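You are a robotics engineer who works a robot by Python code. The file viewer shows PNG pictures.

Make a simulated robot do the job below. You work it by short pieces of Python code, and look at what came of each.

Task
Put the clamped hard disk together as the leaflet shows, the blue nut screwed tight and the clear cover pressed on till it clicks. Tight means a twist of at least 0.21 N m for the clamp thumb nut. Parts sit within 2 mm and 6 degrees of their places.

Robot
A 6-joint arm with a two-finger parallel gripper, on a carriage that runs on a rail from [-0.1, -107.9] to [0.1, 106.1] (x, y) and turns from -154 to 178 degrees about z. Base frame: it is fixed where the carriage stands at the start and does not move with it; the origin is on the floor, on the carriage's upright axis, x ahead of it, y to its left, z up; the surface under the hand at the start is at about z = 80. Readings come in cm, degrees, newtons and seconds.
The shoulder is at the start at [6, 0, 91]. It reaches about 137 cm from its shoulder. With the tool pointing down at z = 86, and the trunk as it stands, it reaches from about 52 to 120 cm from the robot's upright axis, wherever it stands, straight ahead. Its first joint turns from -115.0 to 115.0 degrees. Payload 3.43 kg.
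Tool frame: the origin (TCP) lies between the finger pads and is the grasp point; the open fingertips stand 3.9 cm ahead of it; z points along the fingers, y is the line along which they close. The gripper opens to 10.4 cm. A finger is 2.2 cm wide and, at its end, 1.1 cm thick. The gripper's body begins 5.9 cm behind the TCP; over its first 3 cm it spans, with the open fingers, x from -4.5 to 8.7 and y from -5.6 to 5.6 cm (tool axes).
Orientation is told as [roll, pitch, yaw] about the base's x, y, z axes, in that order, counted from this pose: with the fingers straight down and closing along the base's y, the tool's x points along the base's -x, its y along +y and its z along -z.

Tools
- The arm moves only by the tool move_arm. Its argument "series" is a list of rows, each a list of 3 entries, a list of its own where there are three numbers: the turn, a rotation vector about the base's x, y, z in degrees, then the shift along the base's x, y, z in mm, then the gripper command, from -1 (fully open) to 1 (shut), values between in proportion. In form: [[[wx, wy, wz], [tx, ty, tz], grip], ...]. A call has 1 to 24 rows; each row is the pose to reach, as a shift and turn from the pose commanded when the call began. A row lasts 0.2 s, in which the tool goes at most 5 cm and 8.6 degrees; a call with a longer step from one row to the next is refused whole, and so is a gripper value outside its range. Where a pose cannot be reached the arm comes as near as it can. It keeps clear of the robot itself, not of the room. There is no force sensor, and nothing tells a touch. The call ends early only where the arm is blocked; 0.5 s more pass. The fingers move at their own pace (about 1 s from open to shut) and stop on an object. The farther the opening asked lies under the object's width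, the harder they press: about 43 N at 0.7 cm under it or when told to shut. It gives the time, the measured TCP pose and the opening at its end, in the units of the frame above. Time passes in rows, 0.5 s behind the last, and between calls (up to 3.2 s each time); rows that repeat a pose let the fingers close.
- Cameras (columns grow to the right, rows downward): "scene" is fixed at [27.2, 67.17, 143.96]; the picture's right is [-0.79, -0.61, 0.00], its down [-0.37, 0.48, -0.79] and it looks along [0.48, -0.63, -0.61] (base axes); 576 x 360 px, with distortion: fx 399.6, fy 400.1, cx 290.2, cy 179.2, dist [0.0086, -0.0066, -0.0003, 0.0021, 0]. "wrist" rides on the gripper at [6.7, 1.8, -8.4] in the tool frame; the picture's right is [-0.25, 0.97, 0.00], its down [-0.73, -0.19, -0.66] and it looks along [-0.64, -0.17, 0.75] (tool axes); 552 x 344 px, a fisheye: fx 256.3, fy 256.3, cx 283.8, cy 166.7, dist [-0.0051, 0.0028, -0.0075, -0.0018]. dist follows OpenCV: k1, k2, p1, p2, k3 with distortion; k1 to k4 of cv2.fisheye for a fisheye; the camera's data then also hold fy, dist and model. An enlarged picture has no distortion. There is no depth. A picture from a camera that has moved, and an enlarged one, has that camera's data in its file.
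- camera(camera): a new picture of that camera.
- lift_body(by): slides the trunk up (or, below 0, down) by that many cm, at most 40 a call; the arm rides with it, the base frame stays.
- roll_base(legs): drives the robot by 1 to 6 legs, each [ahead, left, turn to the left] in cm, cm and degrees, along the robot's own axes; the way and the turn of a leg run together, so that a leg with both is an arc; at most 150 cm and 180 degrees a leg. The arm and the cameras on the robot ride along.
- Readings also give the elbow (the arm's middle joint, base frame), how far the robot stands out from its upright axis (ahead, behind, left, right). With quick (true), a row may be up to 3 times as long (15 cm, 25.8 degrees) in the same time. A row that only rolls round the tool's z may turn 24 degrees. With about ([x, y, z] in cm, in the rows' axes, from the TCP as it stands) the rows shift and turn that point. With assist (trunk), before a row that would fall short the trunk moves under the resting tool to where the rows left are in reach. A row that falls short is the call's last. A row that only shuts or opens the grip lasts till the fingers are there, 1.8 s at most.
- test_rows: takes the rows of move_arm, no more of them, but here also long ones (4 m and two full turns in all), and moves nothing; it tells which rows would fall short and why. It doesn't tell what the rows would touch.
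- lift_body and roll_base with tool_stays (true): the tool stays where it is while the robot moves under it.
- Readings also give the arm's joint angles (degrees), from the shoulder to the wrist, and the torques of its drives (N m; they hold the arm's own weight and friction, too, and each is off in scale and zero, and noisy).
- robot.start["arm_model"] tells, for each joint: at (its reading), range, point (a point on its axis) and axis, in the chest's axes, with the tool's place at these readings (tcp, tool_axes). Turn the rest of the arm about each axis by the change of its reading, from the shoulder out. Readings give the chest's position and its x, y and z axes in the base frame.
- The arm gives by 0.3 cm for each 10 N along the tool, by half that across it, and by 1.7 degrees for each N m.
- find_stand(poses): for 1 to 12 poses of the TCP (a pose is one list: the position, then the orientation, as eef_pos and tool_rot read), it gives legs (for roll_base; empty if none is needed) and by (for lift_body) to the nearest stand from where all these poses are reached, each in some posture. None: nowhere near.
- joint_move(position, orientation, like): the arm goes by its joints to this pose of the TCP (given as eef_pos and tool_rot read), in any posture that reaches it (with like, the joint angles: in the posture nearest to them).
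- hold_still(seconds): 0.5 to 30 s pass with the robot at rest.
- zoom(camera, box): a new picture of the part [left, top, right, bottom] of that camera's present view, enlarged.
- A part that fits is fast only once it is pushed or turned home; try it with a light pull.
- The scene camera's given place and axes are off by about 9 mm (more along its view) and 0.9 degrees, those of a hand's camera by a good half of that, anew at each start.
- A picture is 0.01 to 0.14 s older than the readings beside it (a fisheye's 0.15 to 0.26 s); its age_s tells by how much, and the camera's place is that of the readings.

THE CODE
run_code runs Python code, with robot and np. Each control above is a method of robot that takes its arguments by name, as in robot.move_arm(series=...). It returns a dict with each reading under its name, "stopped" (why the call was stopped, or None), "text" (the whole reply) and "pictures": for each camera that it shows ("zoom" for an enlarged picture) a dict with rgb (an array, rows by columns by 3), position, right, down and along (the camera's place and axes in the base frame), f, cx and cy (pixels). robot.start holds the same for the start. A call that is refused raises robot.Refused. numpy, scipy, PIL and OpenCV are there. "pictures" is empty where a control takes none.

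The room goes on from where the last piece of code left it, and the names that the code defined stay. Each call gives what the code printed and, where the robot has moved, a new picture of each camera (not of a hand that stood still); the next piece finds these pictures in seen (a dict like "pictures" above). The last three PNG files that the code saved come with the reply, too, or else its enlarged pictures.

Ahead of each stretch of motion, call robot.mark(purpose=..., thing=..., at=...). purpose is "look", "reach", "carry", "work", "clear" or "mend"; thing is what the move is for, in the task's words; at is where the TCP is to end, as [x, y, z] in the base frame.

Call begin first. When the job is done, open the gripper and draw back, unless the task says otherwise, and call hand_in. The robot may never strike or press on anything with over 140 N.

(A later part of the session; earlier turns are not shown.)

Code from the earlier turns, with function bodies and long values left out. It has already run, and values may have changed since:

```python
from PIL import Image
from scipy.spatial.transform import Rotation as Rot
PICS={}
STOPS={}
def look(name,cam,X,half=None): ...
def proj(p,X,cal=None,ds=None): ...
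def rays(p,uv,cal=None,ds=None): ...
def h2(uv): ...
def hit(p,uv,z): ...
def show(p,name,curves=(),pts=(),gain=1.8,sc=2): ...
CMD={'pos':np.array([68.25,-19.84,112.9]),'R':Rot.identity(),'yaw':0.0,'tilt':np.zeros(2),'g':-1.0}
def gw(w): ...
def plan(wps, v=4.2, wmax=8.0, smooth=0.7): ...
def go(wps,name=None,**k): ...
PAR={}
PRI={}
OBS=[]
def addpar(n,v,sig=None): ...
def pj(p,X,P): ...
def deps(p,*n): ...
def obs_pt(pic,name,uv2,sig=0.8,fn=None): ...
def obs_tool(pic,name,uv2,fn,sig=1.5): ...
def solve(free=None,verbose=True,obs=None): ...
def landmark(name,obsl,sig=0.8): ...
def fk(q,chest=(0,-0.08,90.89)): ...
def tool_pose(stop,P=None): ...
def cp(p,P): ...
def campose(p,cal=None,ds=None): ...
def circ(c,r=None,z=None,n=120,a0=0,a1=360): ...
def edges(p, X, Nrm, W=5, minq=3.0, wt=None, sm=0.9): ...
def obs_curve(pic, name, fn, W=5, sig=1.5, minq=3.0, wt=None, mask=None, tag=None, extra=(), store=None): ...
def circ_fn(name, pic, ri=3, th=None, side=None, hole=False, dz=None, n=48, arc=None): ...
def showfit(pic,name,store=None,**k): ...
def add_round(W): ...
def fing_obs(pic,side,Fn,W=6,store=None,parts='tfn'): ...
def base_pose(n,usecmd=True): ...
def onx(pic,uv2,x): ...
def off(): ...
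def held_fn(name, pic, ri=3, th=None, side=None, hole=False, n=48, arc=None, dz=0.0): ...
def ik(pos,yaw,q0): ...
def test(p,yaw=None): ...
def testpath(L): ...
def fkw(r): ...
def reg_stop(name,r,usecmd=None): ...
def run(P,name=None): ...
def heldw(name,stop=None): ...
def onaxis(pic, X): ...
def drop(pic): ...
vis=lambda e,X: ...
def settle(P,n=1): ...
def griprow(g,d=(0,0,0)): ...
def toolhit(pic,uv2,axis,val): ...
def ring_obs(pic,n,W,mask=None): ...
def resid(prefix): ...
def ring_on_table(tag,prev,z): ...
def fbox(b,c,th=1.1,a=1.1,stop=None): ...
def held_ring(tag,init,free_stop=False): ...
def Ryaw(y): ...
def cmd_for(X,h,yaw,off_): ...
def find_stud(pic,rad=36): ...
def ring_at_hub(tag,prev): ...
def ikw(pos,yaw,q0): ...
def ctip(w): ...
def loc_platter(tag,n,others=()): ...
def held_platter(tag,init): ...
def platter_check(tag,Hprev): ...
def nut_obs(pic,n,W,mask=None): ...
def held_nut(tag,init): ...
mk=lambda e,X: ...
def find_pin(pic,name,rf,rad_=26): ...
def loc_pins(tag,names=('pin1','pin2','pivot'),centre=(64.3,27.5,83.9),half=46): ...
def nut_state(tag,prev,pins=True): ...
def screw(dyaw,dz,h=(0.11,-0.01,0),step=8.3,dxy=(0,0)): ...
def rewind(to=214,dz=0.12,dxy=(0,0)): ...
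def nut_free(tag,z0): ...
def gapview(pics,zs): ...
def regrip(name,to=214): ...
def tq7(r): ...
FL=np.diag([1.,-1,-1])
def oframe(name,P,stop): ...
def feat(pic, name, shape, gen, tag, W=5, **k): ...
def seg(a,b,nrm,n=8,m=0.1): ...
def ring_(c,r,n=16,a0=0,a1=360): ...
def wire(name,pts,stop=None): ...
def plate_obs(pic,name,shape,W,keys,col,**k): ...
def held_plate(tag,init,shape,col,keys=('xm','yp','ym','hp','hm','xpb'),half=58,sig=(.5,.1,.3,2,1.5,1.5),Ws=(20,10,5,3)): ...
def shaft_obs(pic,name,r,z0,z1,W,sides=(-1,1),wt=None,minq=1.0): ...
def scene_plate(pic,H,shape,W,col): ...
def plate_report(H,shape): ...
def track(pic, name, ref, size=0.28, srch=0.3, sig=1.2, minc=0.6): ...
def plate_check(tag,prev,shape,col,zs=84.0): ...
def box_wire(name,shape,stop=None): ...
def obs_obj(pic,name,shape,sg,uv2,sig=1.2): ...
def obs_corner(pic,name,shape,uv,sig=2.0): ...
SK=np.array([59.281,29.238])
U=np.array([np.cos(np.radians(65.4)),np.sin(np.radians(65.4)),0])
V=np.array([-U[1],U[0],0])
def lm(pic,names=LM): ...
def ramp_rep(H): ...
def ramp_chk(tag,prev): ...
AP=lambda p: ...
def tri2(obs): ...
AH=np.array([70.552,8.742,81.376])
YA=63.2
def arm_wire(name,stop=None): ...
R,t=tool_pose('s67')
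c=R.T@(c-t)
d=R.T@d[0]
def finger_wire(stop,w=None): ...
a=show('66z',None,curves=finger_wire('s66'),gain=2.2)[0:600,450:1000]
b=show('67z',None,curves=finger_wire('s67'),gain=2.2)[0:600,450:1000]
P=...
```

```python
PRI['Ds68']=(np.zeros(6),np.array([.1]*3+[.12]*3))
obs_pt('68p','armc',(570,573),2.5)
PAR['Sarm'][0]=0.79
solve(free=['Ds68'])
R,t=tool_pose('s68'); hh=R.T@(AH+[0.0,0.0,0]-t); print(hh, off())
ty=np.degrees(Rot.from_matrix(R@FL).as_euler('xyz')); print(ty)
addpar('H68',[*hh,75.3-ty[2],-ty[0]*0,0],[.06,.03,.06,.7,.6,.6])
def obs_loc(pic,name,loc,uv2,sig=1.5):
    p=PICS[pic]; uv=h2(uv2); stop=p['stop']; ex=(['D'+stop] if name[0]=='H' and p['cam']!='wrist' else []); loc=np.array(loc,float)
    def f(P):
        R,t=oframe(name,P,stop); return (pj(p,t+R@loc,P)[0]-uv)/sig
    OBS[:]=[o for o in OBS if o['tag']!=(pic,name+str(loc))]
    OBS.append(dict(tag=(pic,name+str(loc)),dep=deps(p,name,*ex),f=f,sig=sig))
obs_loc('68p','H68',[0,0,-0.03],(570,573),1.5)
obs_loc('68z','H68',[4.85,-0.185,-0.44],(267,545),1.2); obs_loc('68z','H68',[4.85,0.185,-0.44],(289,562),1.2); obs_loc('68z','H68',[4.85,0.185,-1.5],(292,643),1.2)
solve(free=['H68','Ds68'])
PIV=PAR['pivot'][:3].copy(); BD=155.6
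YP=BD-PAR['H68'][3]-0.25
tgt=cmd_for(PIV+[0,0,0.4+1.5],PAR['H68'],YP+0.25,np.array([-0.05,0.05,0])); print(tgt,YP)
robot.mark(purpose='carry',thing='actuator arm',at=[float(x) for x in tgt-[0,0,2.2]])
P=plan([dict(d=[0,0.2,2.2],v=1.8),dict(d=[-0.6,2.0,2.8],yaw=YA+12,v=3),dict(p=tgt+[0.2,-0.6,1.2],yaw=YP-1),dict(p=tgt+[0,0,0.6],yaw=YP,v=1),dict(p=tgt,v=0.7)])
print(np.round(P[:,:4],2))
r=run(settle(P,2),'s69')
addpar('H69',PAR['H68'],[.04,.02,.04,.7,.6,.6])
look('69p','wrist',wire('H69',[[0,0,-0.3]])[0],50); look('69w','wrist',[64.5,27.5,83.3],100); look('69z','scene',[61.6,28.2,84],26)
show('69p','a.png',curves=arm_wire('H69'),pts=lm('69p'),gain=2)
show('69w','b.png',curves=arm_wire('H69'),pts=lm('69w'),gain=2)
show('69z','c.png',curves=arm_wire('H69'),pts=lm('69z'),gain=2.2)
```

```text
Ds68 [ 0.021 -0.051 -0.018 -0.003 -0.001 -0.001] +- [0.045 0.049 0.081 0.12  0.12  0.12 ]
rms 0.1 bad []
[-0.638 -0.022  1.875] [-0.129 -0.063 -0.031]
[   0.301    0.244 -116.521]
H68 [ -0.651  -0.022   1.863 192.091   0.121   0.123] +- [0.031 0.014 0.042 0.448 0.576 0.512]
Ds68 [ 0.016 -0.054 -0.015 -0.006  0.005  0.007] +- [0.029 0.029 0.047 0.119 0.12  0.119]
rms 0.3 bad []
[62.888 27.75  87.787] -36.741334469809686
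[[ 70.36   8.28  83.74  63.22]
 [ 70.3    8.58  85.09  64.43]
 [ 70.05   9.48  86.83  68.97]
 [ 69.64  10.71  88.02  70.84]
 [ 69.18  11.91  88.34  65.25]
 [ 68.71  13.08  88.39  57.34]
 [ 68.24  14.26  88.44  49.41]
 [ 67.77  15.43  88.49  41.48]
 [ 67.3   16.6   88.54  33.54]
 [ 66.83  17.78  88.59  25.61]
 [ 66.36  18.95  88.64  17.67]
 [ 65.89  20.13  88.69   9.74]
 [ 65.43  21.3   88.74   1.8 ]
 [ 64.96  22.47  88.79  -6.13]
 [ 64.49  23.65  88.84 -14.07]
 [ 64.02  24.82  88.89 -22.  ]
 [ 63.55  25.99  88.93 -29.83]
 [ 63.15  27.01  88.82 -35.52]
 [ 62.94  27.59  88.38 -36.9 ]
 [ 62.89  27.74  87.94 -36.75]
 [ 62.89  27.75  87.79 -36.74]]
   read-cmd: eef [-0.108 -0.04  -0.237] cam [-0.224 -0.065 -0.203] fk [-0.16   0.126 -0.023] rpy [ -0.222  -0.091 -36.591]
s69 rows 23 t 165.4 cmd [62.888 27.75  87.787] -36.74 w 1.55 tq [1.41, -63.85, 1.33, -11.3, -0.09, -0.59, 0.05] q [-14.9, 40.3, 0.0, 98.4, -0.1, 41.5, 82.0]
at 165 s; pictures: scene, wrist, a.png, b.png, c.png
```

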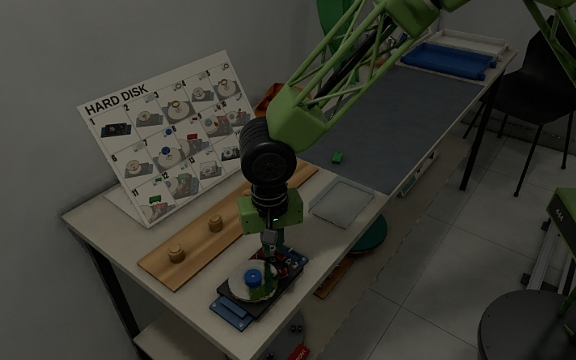

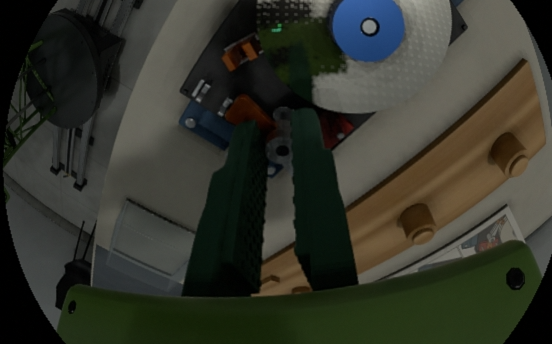

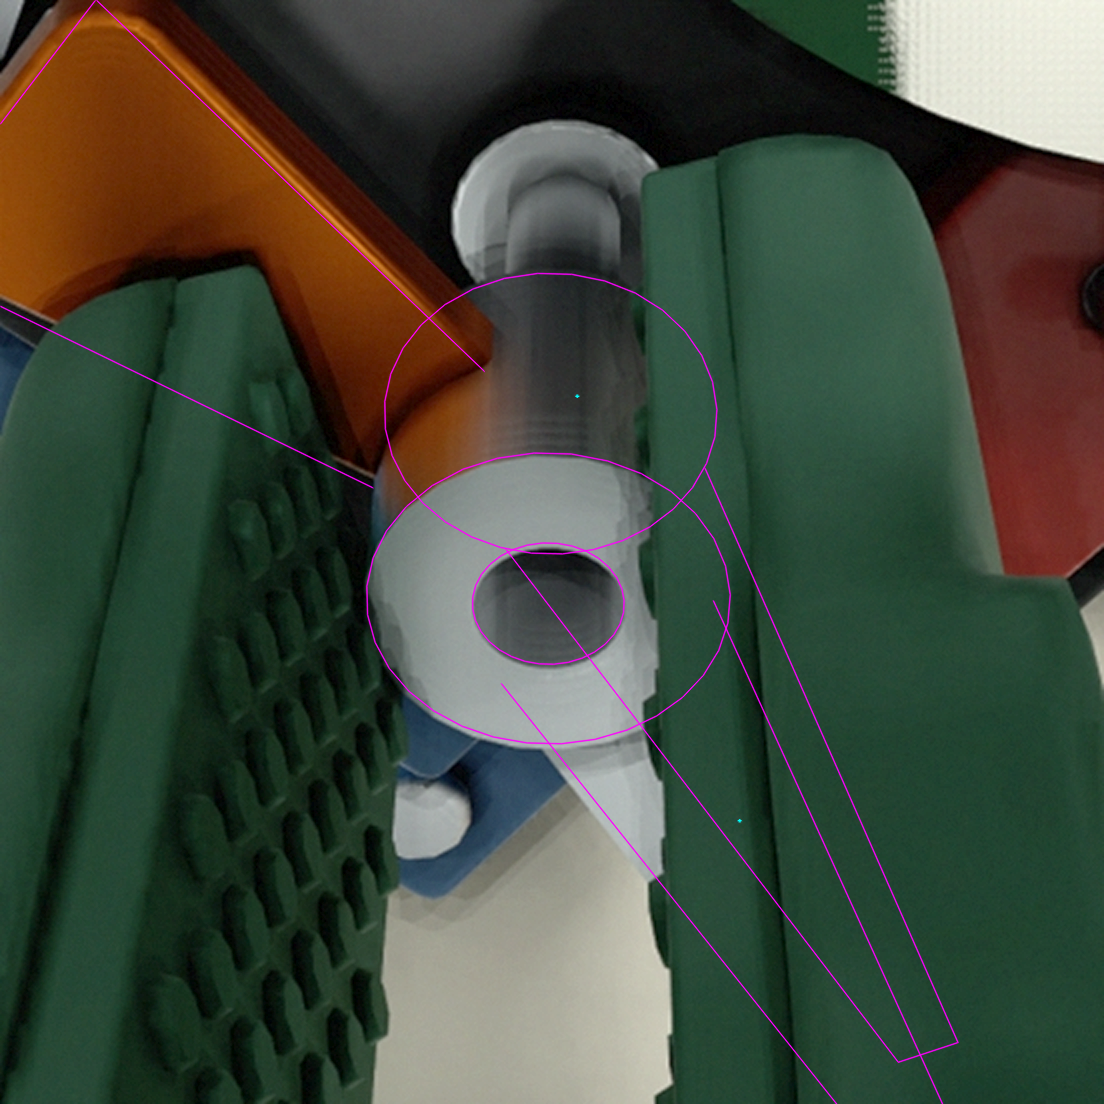

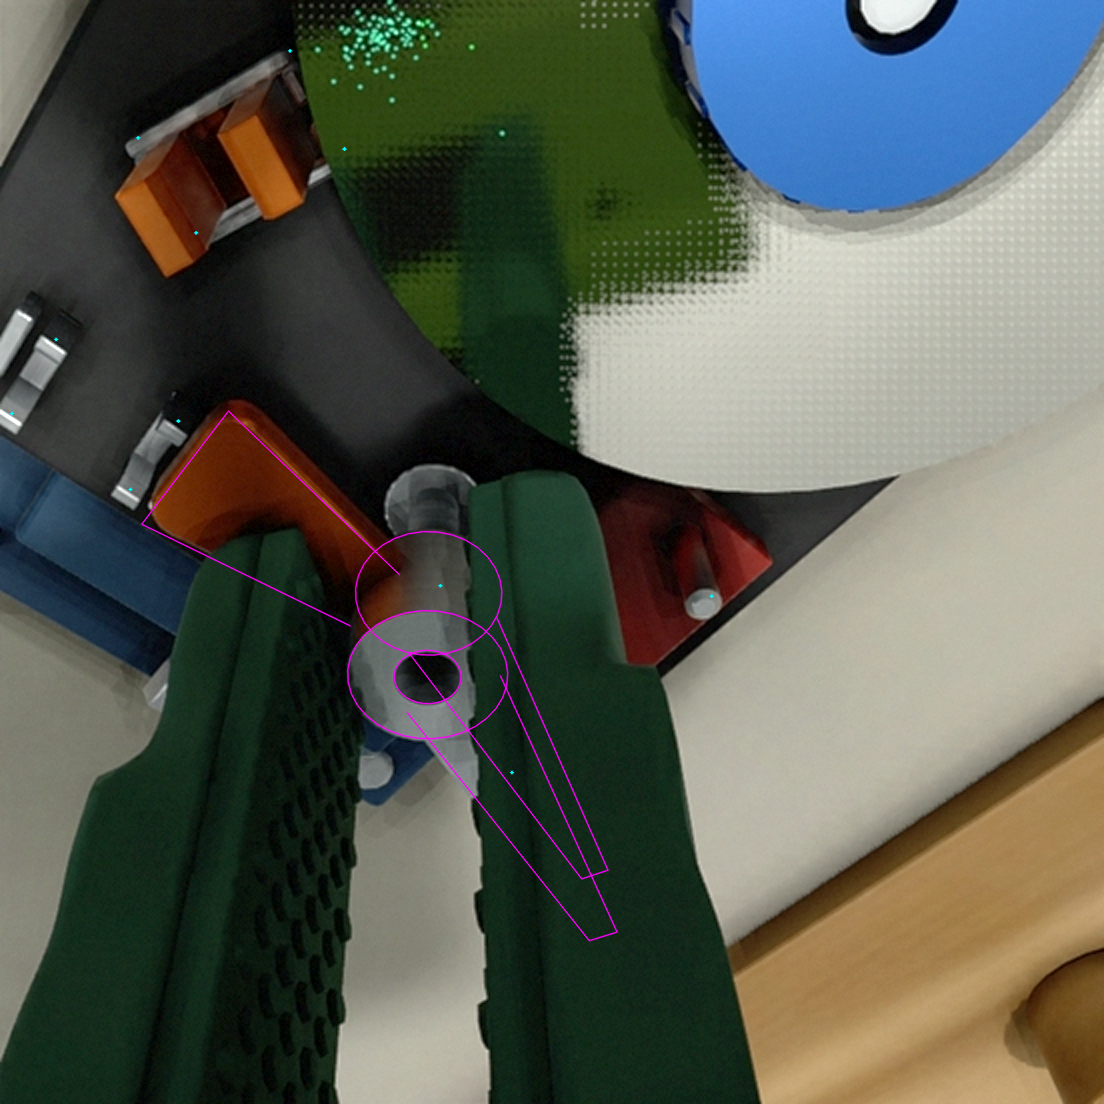

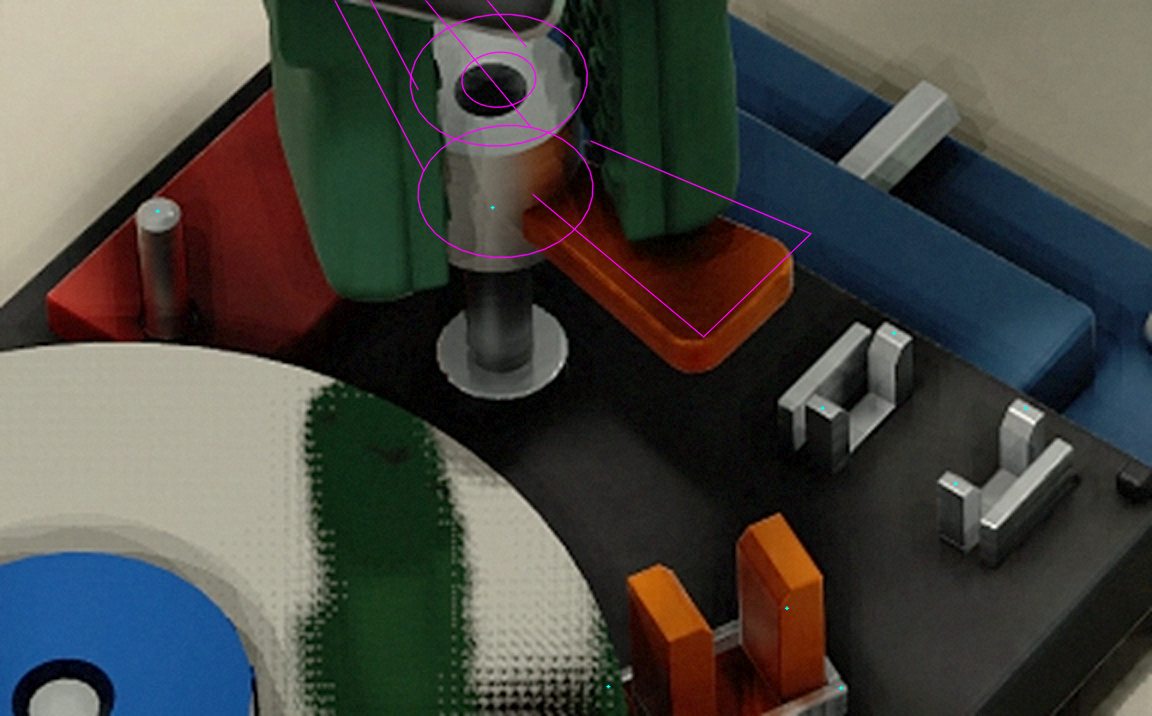

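```python
print(FL)
PRI['Ds69']=(np.zeros(6),np.array([.1]*3+[.15]*3))
for n,uv in dict(fA=(126,496),fB=(173,430),fC=(9,421),fD=(51,346),pin2=(703,604)).items(): obs_pt('69w',n,uv,2)
PAR['pfl']=np.r_[PIV[:2],82.2]
print((proj(PICS['69z'],PAR['pfl'])+.5)*2-.5)
obs_loc('69p','H69',[0,0,-0.03],(549,607),1.5); obs_loc('69z','H69',[0,0,-0.03],(491,89),1.0)
solve(free=['Ds69'],verbose=False)
addpar('pflc',[*PIV[:2],82.2,0.6],[.01,.01,.03,.02])
def flfn(P):
    c=P['pflc']; return ring_(c[:3],c[3],24)
obs_curve('69p','pflc',flfn,8,mask=lambda e,X:(e[:,1]<128)&(e[:,0]<320))
obs_curve('69z','pflc',flfn,4,mask=lambda e,X:(e[:,1]>160))
obs_curve('69w','P3',circ_fn('P3','69w',side='far',n=72),5,mask=lambda e,X:(e[:,0]>310)&(e[:,1]>200))
solve(free=['Ds69','H69','pflc'])
def arm_rep(H):
    X=wire(H,[[0,0,-1.5],[0,0,0],[4.46,0,-1.5],[4.46,0,-0.44]]); print('hub bottom-post top',X[0]-PIV,'top',X[1]-PIV,'blade at ramp u,v,z',(X[2]-np.r_[SK,83.58])@U,(X[2]-np.r_[SK,83.58])@V,X[2,2]-83.58,'dir',np.degrees(np.arctan2(*(X[2]-X[0])[1::-1])),'off',off()); return X
X=arm_rep('H69')
show('69z','a.png',curves=arm_wire('H69')+[ring_(PAR['pflc'][:3],PAR['pflc'][3],33,0,371.25)[0]],pts=lm('69z'),gain=2.2)
show('69p','b.png',curves=arm_wire('H69')+[ring_(PAR['pflc'][:3],PAR['pflc'][3],33,0,371.25)[0]],pts=lm('69p'),gain=2)
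```

```text
[[ 1.  0.  0.]
 [ 0. -1.  0.]
 [ 0.  0. -1.]]
[[499.934 342.167]]
Ds69 [-0.01   0.115 -0.032 -0.028  0.018  0.089] +- [0.021 0.025 0.042 0.138 0.14  0.122]
H69 [ -0.657  -0.021   1.863 192.091   0.122   0.122] +- [0.025 0.011 0.031 0.7   0.6   0.6  ]
pflc [63.341 27.396 82.164  0.607] +- [0.009 0.009 0.022 0.009]
rms 0.38 bad []
hub bottom-post top [-0.124  0.059  0.221] top [-0.12   0.062  1.721] blade at ramp u,v,z 0.03354196478377671 -8.788076632581582 0.658509612727272 dir -24.410892214319826 off [-0.173  0.122 -0.18 ]
at 165 s; pictures: a.png, b.png
```

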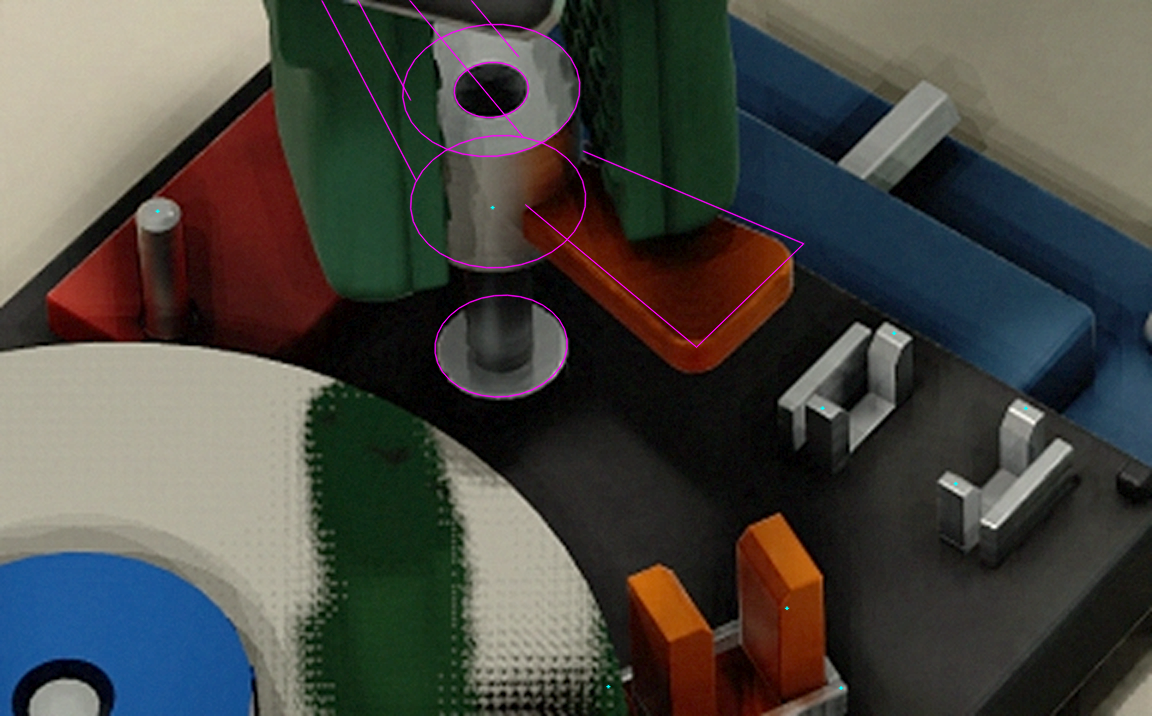

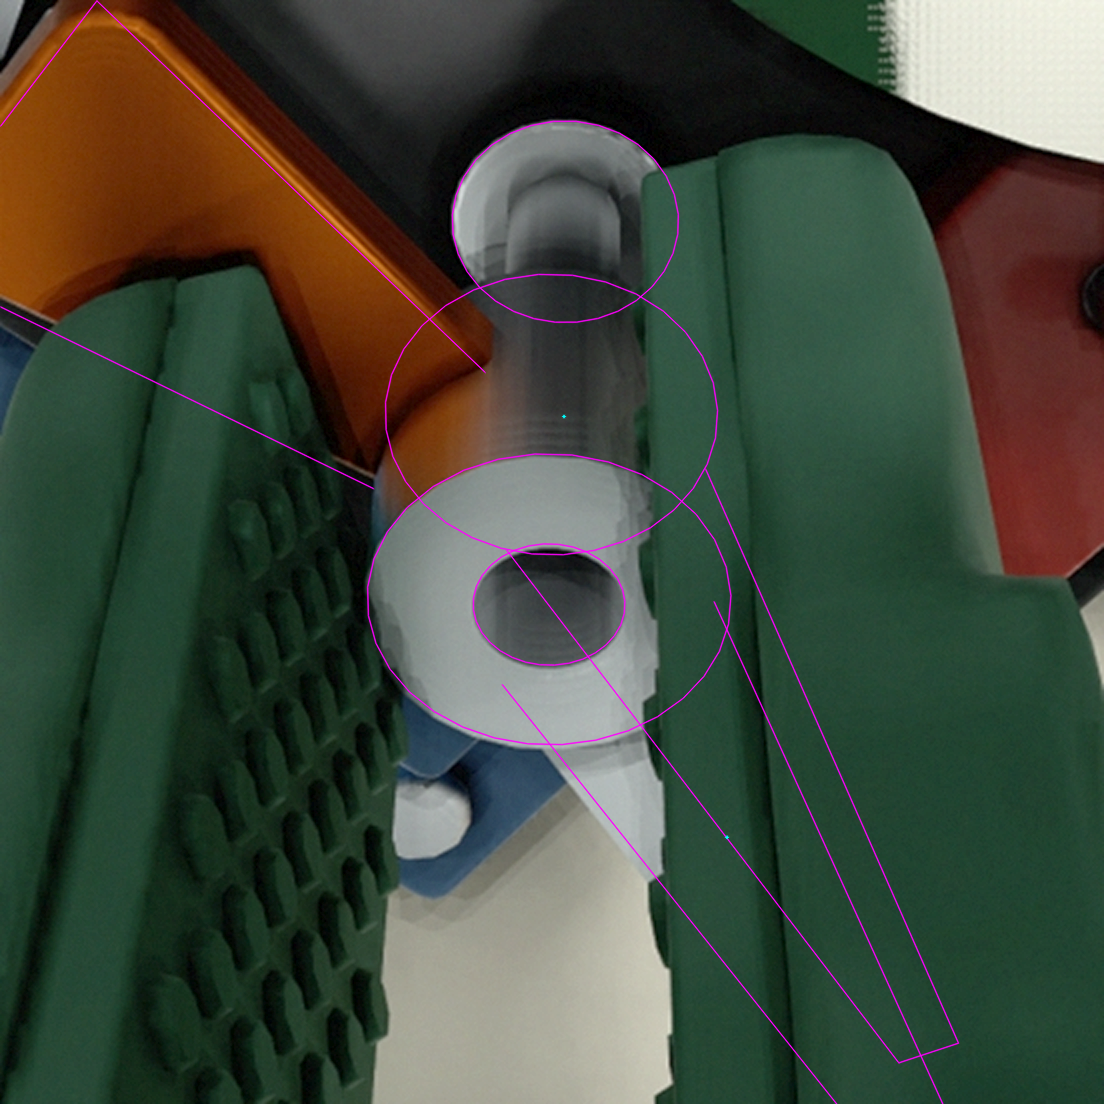

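```python
YP=BD-12.09-0.2
tgt=cmd_for(PIV+[0,0,0.35+1.5],PAR['H69'],YP+0.2,np.array([-0.05,0.08,-0.03])); print(tgt,YP)
robot.mark(purpose='mend',thing='actuator arm',at=[float(x) for x in tgt])
c0=CMD['pos'].copy(); y0=CMD['yaw']
def mk(wm): return plan([dict(p=c0+(tgt-c0)*0.12+[0,0,0.9],yaw=y0+22),dict(p=c0+(tgt-c0)*0.9+[0,0,0.9],yaw=YP-12),dict(p=tgt,yaw=YP,n=2)],wmax=wm)
P=mk(8.2); print(len(P))
r=run(settle(P,2),'s70')
def arm_look(tag,prev):
    H='H'+tag; addpar(H,PAR['H'+prev],[.025,.015,.025,.6,.6,.6]); PRI['Ds'+tag]=(np.zeros(6),np.array([.1]*3+[.15]*3))
    look(tag+'p','wrist',wire(H,[[0,0,-0.3]])[0],50); look(tag+'w','wrist',[64.5,27.5,83.3],100); look(tag+'z','scene',[61.6,28.2,84],26)
def arm_show(tag):
    H='H'+tag; cv=arm_wire(H)+[ring_(PAR['pflc'][:3],PAR['pflc'][3],33,0,371.25)[0]]
    show(tag+'p','a.png',curves=cv,pts=lm(tag+'p'),gain=2); show(tag+'w','b.png',curves=cv,pts=lm(tag+'w'),gain=2); show(tag+'z','c.png',curves=cv,pts=lm(tag+'z'),gain=2.2)
arm_look('70','69'); arm_show('70')
```

```text
[63.914 26.908 87.767] 143.31
25
   read-cmd: eef [-0.194  0.132 -0.007] cam [-0.036  0.102 -0.046] fk [-0.037  0.125  0.115] rpy [ -0.081   0.007 143.192]
s70 rows 27 t 171.2 cmd [63.914 26.908 87.767] 143.31 w 1.55 tq [0.99, -64.13, 0.94, -10.76, -0.11, -0.59, 0.19] q [-13.9, 40.3, 0.0, 98.2, 0.0, 41.4, -98.9]
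at 171 s; pictures: scene, wrist, a.png, b.png, c.png
```

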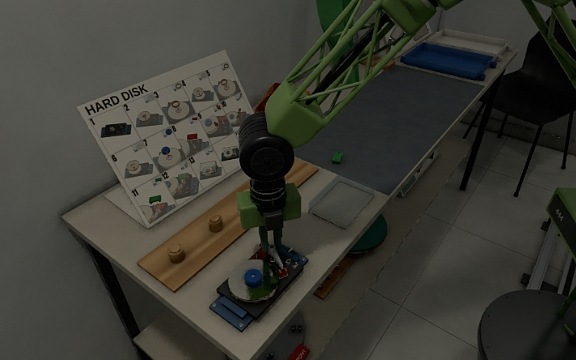

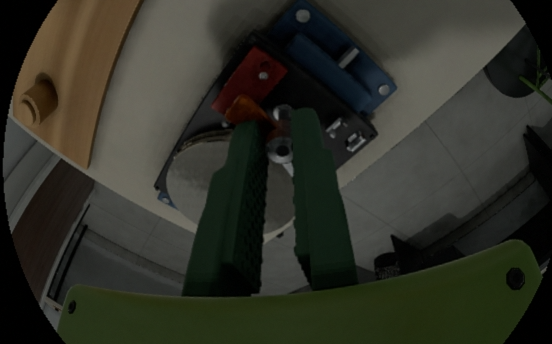

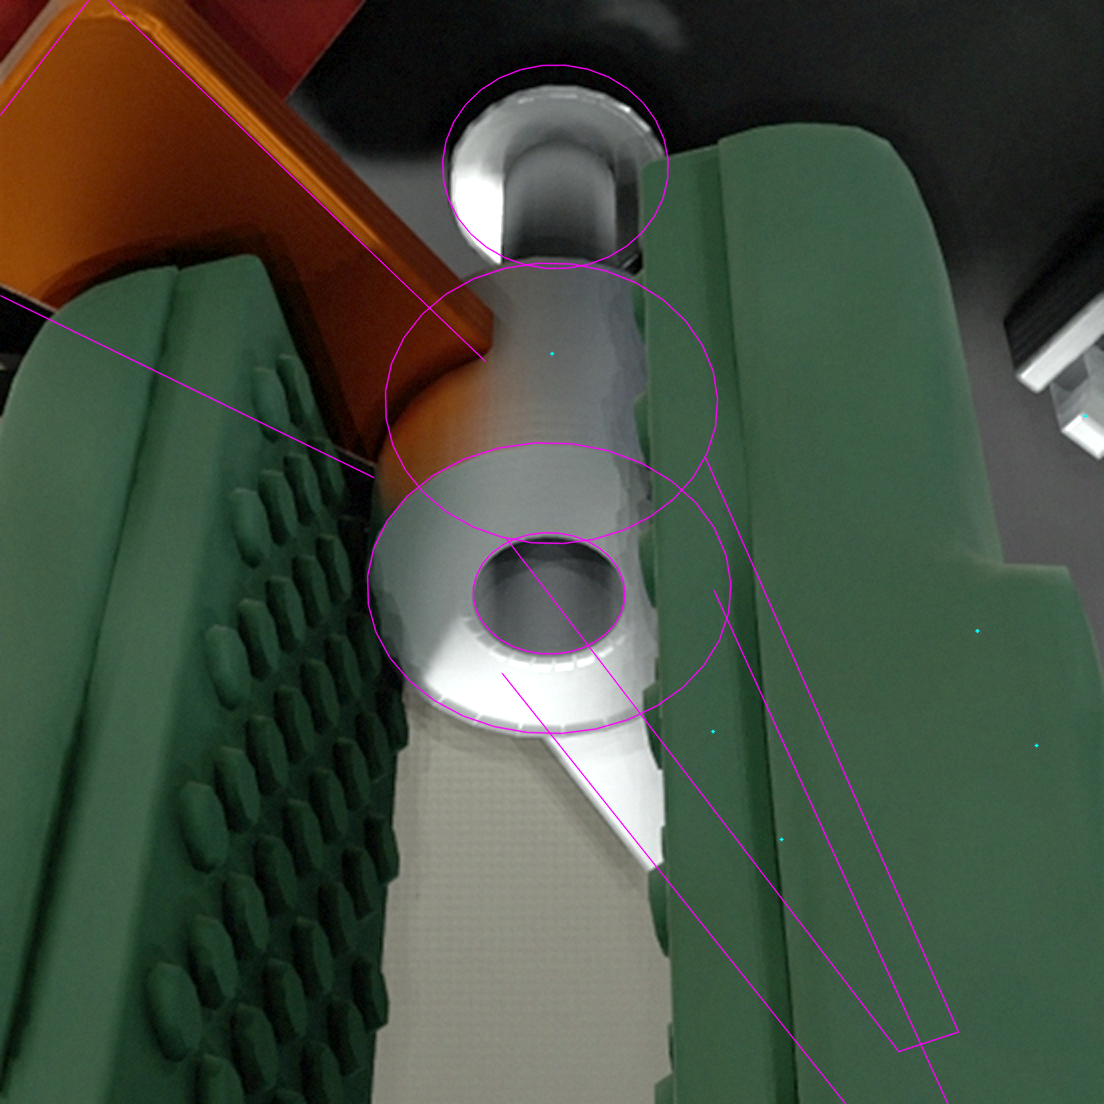

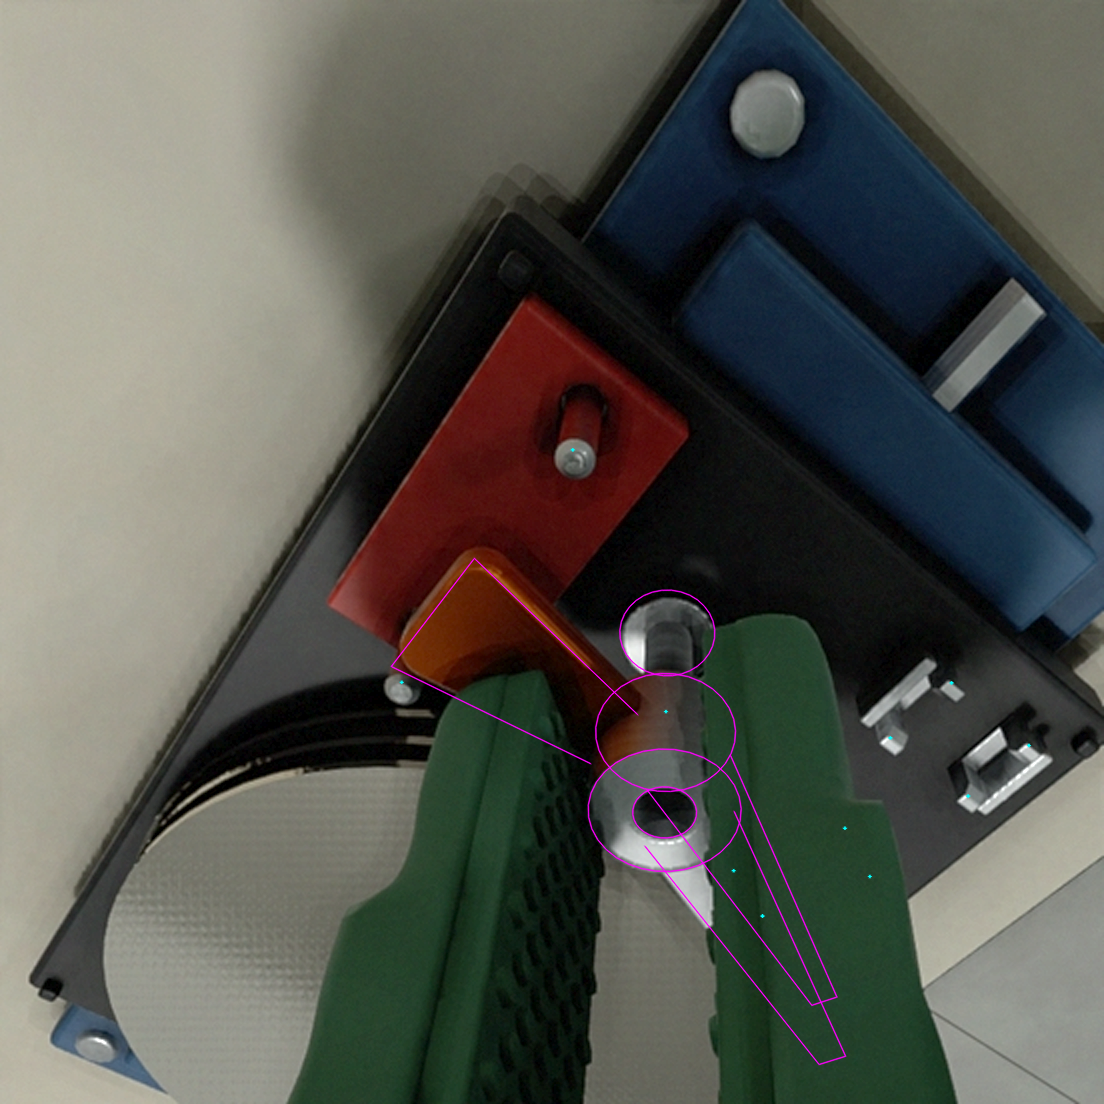

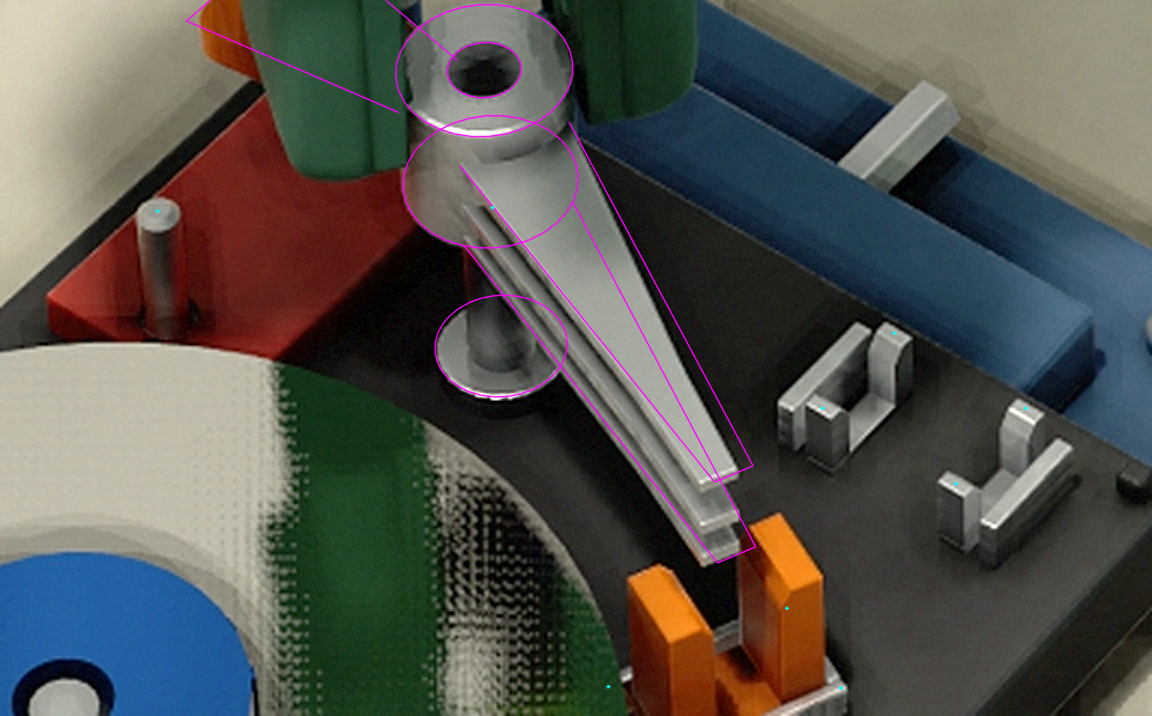

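```python
for n,uv in dict(fA=(954,691),fB=(893,745),fC=(1032,753),fD=(970,803),pin2=(402,688),pin1=(574,459)).items(): obs_pt('70w',n,uv,2)
obs_loc('70p','H70',[0,0,-0.03],(549,596),1.5); obs_loc('70z','H70',[0,0,-0.03],(483,70),1.0)
PRI['H70']=(PRI['H70'][0],np.array([.025,.015,.025,2,.6,.6]))
obs_loc('70z','H70',[4.85,-0.185,-0.44],(701,483),1.5); obs_loc('70z','H70',[4.85,0.185,-0.44],(737,468),1.5); obs_loc('70z','H70',[4.85,-0.185,-1.5],(703,566),1.5)
solve(free=['Ds70','H70'],verbose=False)
obs_curve('70p','pflc',flfn,6,mask=lambda e,X:(e[:,1]<115)&(e[:,0]<318))
obs_curve('70w','P3',circ_fn('P3','70w',side='far',n=72),4,mask=lambda e,X:(e[:,0]<140))
solve(free=['Ds70','H70'])
X=arm_rep('H70')
# ramp gap from the scene picture
for uv in [(712,634),(668,570),(785,590),(738,540)]: 
    q=hit(PICS['70z'],h2([uv]),83.5)[0]; print(uv,(q[:2]-SK)@U[:2],(q[:2]-SK)@V[:2])
arm_show('70')
```

```text
Ds70 [ 0.059 -0.038 -0.095 -0.022 -0.004  0.064] +- [0.014 0.014 0.023 0.131 0.134 0.116]
H70 [ -0.654  -0.018   1.856 190.69    0.08   -0.261] +- [0.015 0.009 0.018 0.281 0.569 0.397]
rms 0.44 bad []
hub bottom-post top [0.019 0.004 0.32 ] top [0.024 0.001 1.82 ] blade at ramp u,v,z 0.14088312027643593 -0.02206717343261657 0.7812852735282263 dir 153.94588731196492 off [-0.03   0.082 -0.068]
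(712, 634) 0.3046596951168883 0.4218042092081172
(668, 570) 0.32093450757079356 -0.38897416917531663
(785, 590) -0.47493345224183187 0.29765717427864186
(738, 540) -0.36941986251785924 -0.3916784073222877
at 171 s; pictures: a.png, b.png, c.png
```

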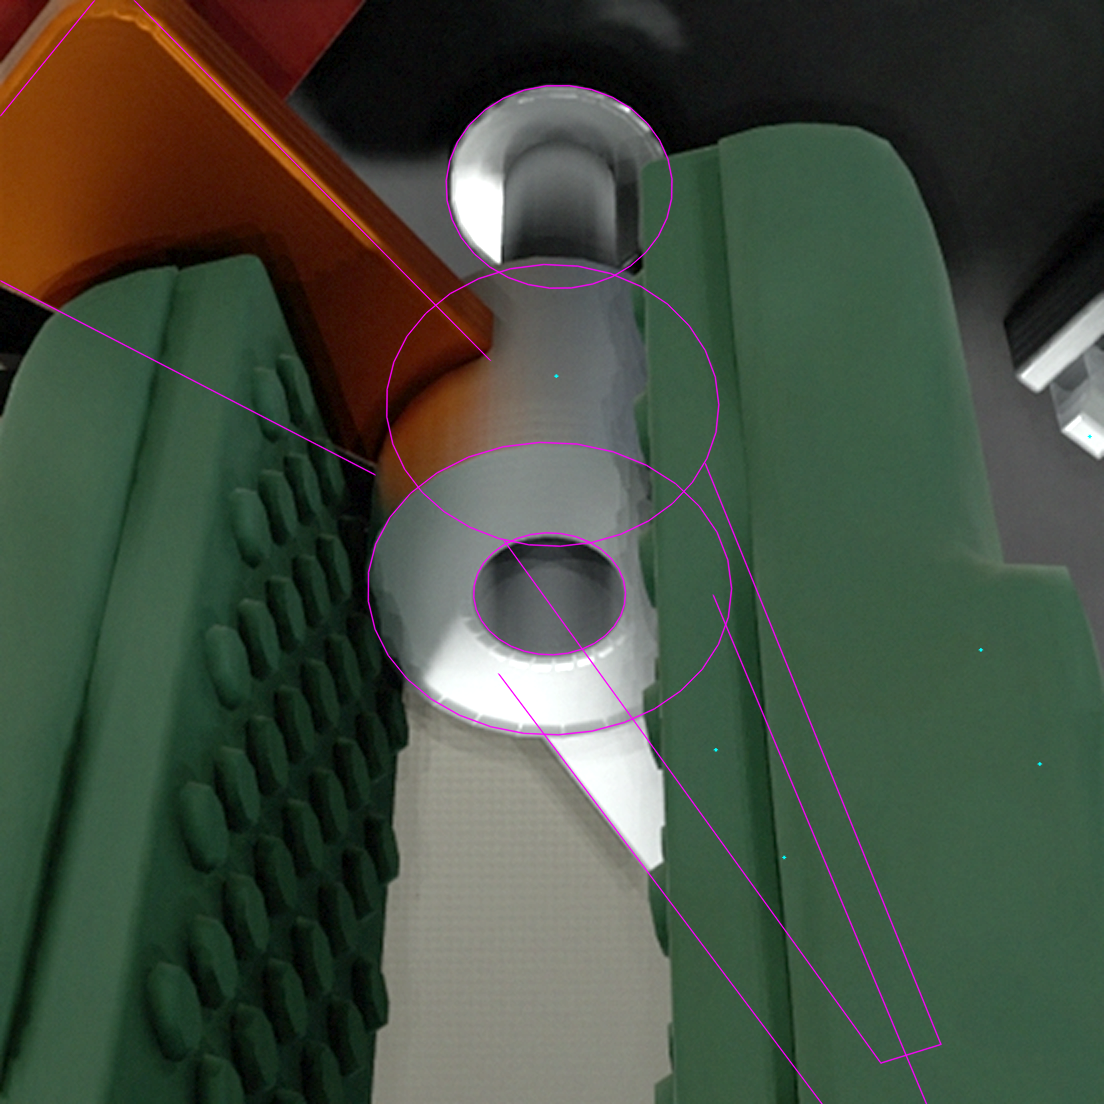

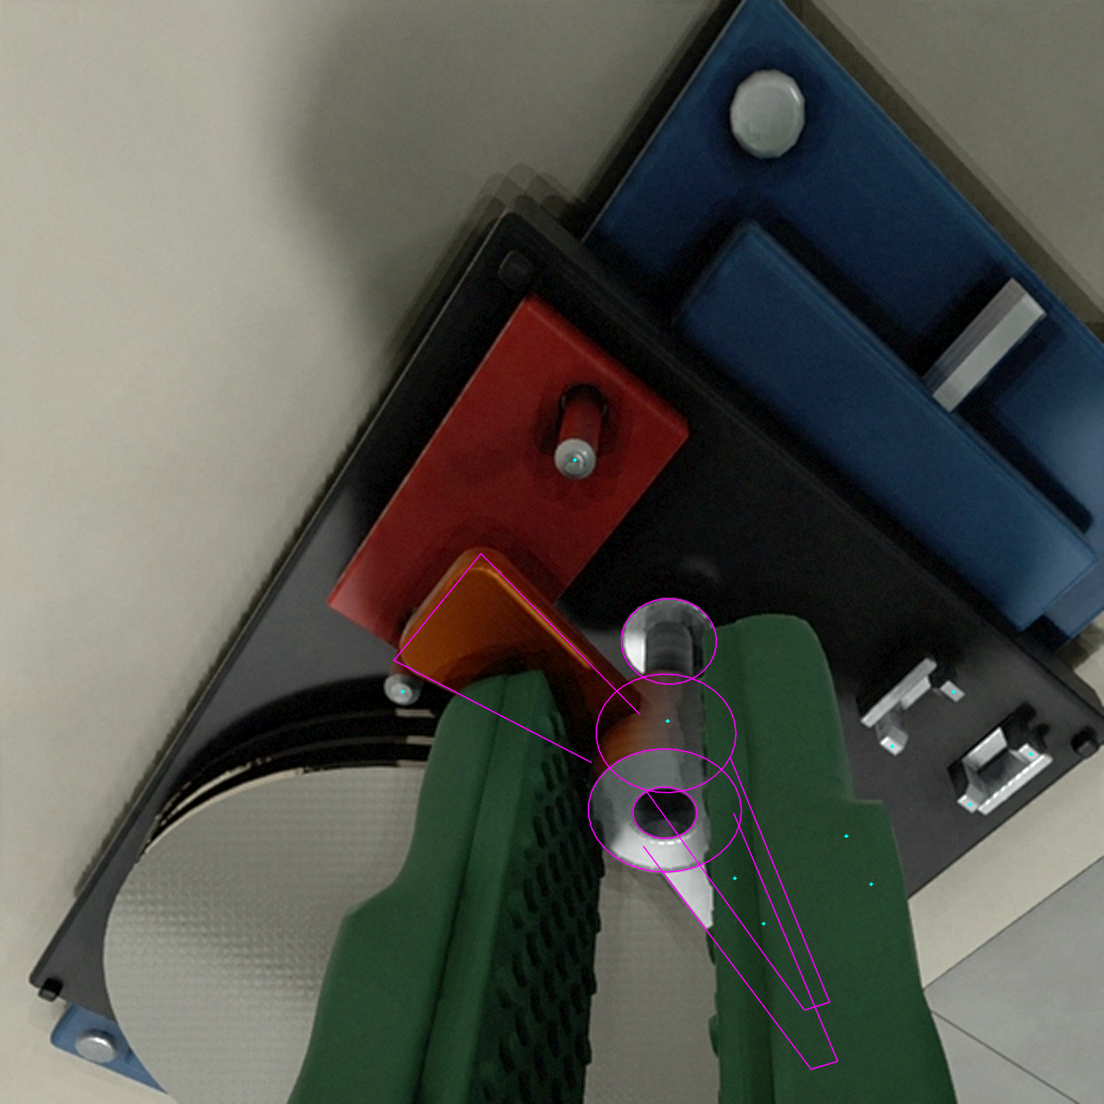

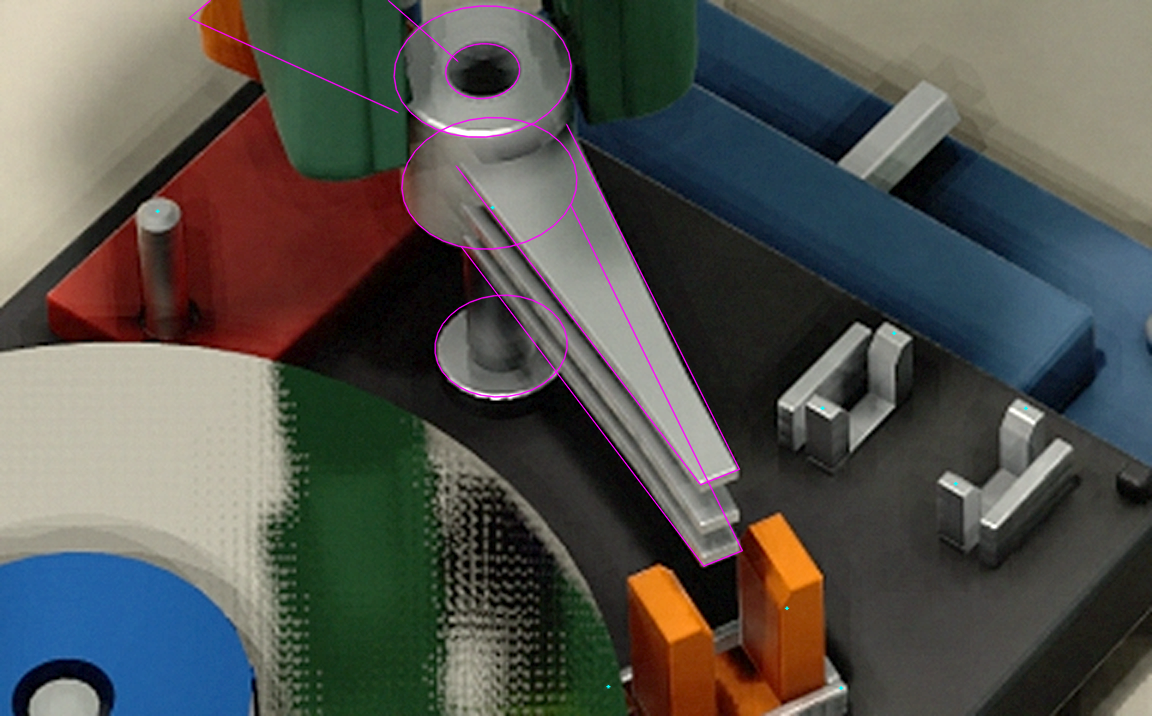

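```python
def turn_about(H,dyaw,d):
    h=PAR[H][:3]; X=CMD['pos']+Ryaw(CMD['yaw'])@h; return X+np.array(d)-Ryaw(CMD['yaw']+dyaw)@h
tgt=turn_about('H70',2.2,[-0.01,0,-0.24])
robot.mark(purpose='carry',thing='actuator arm',at=[float(x) for x in tgt-[0,0,1.9]])
r=run(settle(plan([dict(p=tgt,yaw=CMD['yaw']+2.2,n=1)],smooth=0),2),'s71')
def arm_chk(tag,prev,ref='70'):
    arm_look(tag,prev); H='H'+tag
    print([track(tag+'w',n,ref+'w') for n in ('fA','fB','fC','fD','pin1')])
    solve(free=['Ds'+tag],verbose=False)
    for W in (6,3):
        obs_curve(tag+'w','P3',circ_fn('P3',tag+'w',side='far',n=72),min(W,4),mask=lambda e,X:(e[:,0]<140))
        feat(tag+'p',H,'Sarm',lambda s:ring_([0,0,-0.03],0.33,16),'hole',W,wt=None)
        feat(tag+'z',H,'Sarm',lambda s:ring_([0,0,-0.03],0.33,16),'hole',W)
        feat(tag+'z',H,'Sarm',lambda s:seg([1.0,0.505,-0.44],[4.0,0.255,-0.44],[0,1,0],10),'bl',W)
        solve(free=['Ds'+tag,H],verbose=W==3)
    X=arm_rep(H); cv=arm_wire(H)+[ring_(PAR['pflc'][:3],PAR['pflc'][3],33,0,371.25)[0]]
    a=show(tag+'p',None,curves=cv,pts=lm(tag+'p'),gain=2,sc=1); b=show(tag+'w',None,curves=cv,pts=lm(tag+'w'),gain=2,sc=1); Image.fromarray(np.hstack([a,b])).save('a.png')
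    show(tag+'z','b.png',curves=cv,pts=lm(tag+'z'),gain=2.2); return X
X=arm_chk('71','70')
```

```text
read-cmd: eef [-0.109 -0.018 -0.007] cam [-0.019  0.262 -0.048] fk [-0.163  0.186  0.001] rpy [ -0.051  -0.022 145.815]
s71 rows 3 t 172.0 cmd [63.919 26.928 87.527] 145.51 w 1.55 tq [1.37, -64.72, 1.07, -11.13, -0.2, -0.47, 0.31] q [-14.0, 40.5, 0.0, 98.3, 0.0, 41.2, -101.4]
[0.99, 0.99, 0.99, 0.99, 0.99]
Ds71 [ 0.021 -0.041  0.025  0.012  0.009 -0.034] +- [0.014 0.014 0.021 0.127 0.131 0.106]
H71 [ -0.67   -0.025   1.863 190.078   0.008  -0.031] +- [0.012 0.005 0.016 0.343 0.562 0.544]
rms 0.35 bad []
hub bottom-post top [-0.045  0.037  0.155] top [-0.044  0.035  1.655] blade at ramp u,v,z -0.004457811710829371 0.05099709680856282 0.603283141791664 dir 155.85962443463606 off [-0.076  0.102  0.014]
at 172 s; pictures: scene, wrist, a.png, b.png
```

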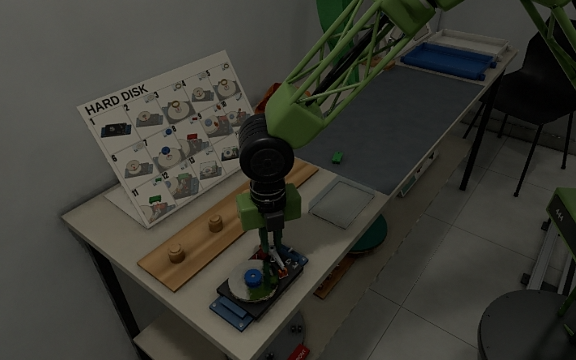

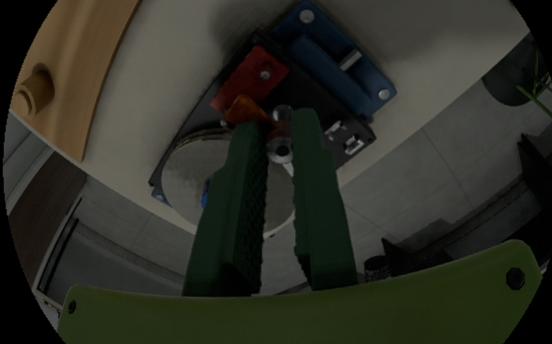

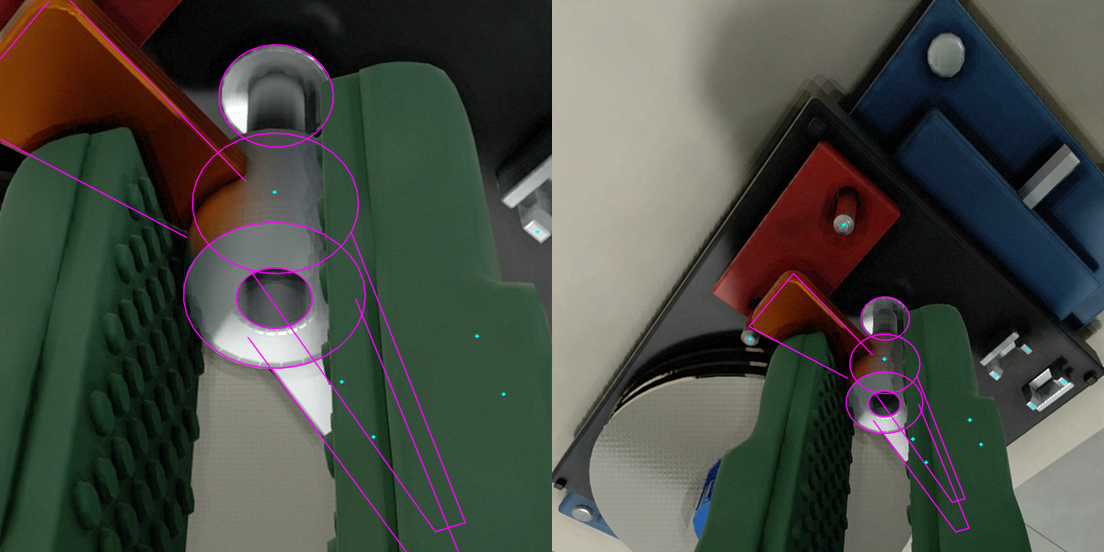

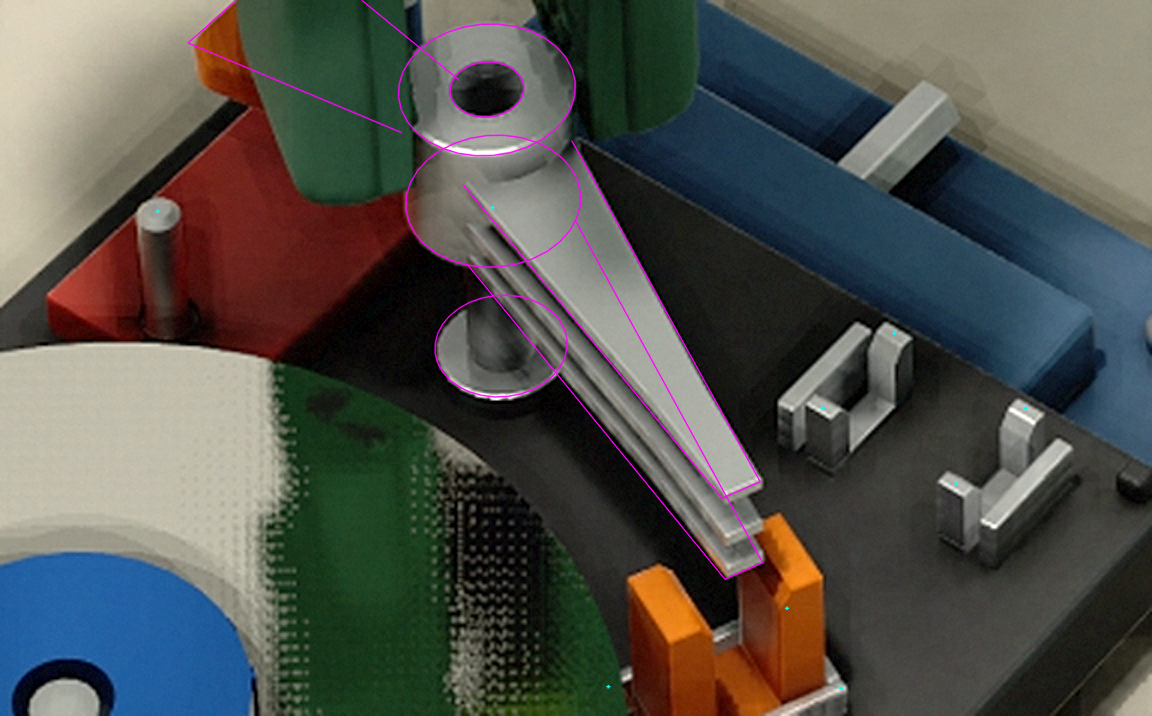

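```python
r=run(settle(plan([dict(d=[0.04,-0.035,-0.1]),dict(d=[0,0,-0.4],n=2)],smooth=0),2),'s72')
X=arm_chk('72','71','71')
```

```text
read-cmd: eef [-0.149  0.077 -0.047] cam [-0.1    0.237 -0.203] fk [-0.088  0.168  0.164] rpy [ -0.099  -0.017 145.791]
s72 rows 5 t 173.1 cmd [63.959 26.893 87.027] 145.51 w 1.55 tq [0.93, -63.52, 1.38, -11.0, -0.04, -0.63, 0.17] q [-13.9, 40.7, 0.0, 98.4, 0.1, 40.8, -101.4]
[0.99, 0.99, 0.99, 0.99, 0.99]
Ds72 [ 0.021 -0.055 -0.002  0.002 -0.015 -0.012] +- [0.014 0.013 0.02  0.119 0.131 0.104]
H72 [ -0.663  -0.023   1.855 189.741  -0.01    0.015] +- [0.011 0.005 0.015 0.321 0.566 0.551]
rms 0.28 bad []
hub bottom-post top [-0.012  0.001 -0.376] top [-0.014 -0.001  1.124] blade at ramp u,v,z 0.003454761655374549 0.006580484542047975 0.06593359139534982 dir 155.51966514047885 off [-0.091  0.106 -0.025]
at 173 s; pictures: scene, wrist, a.png, b.png
```

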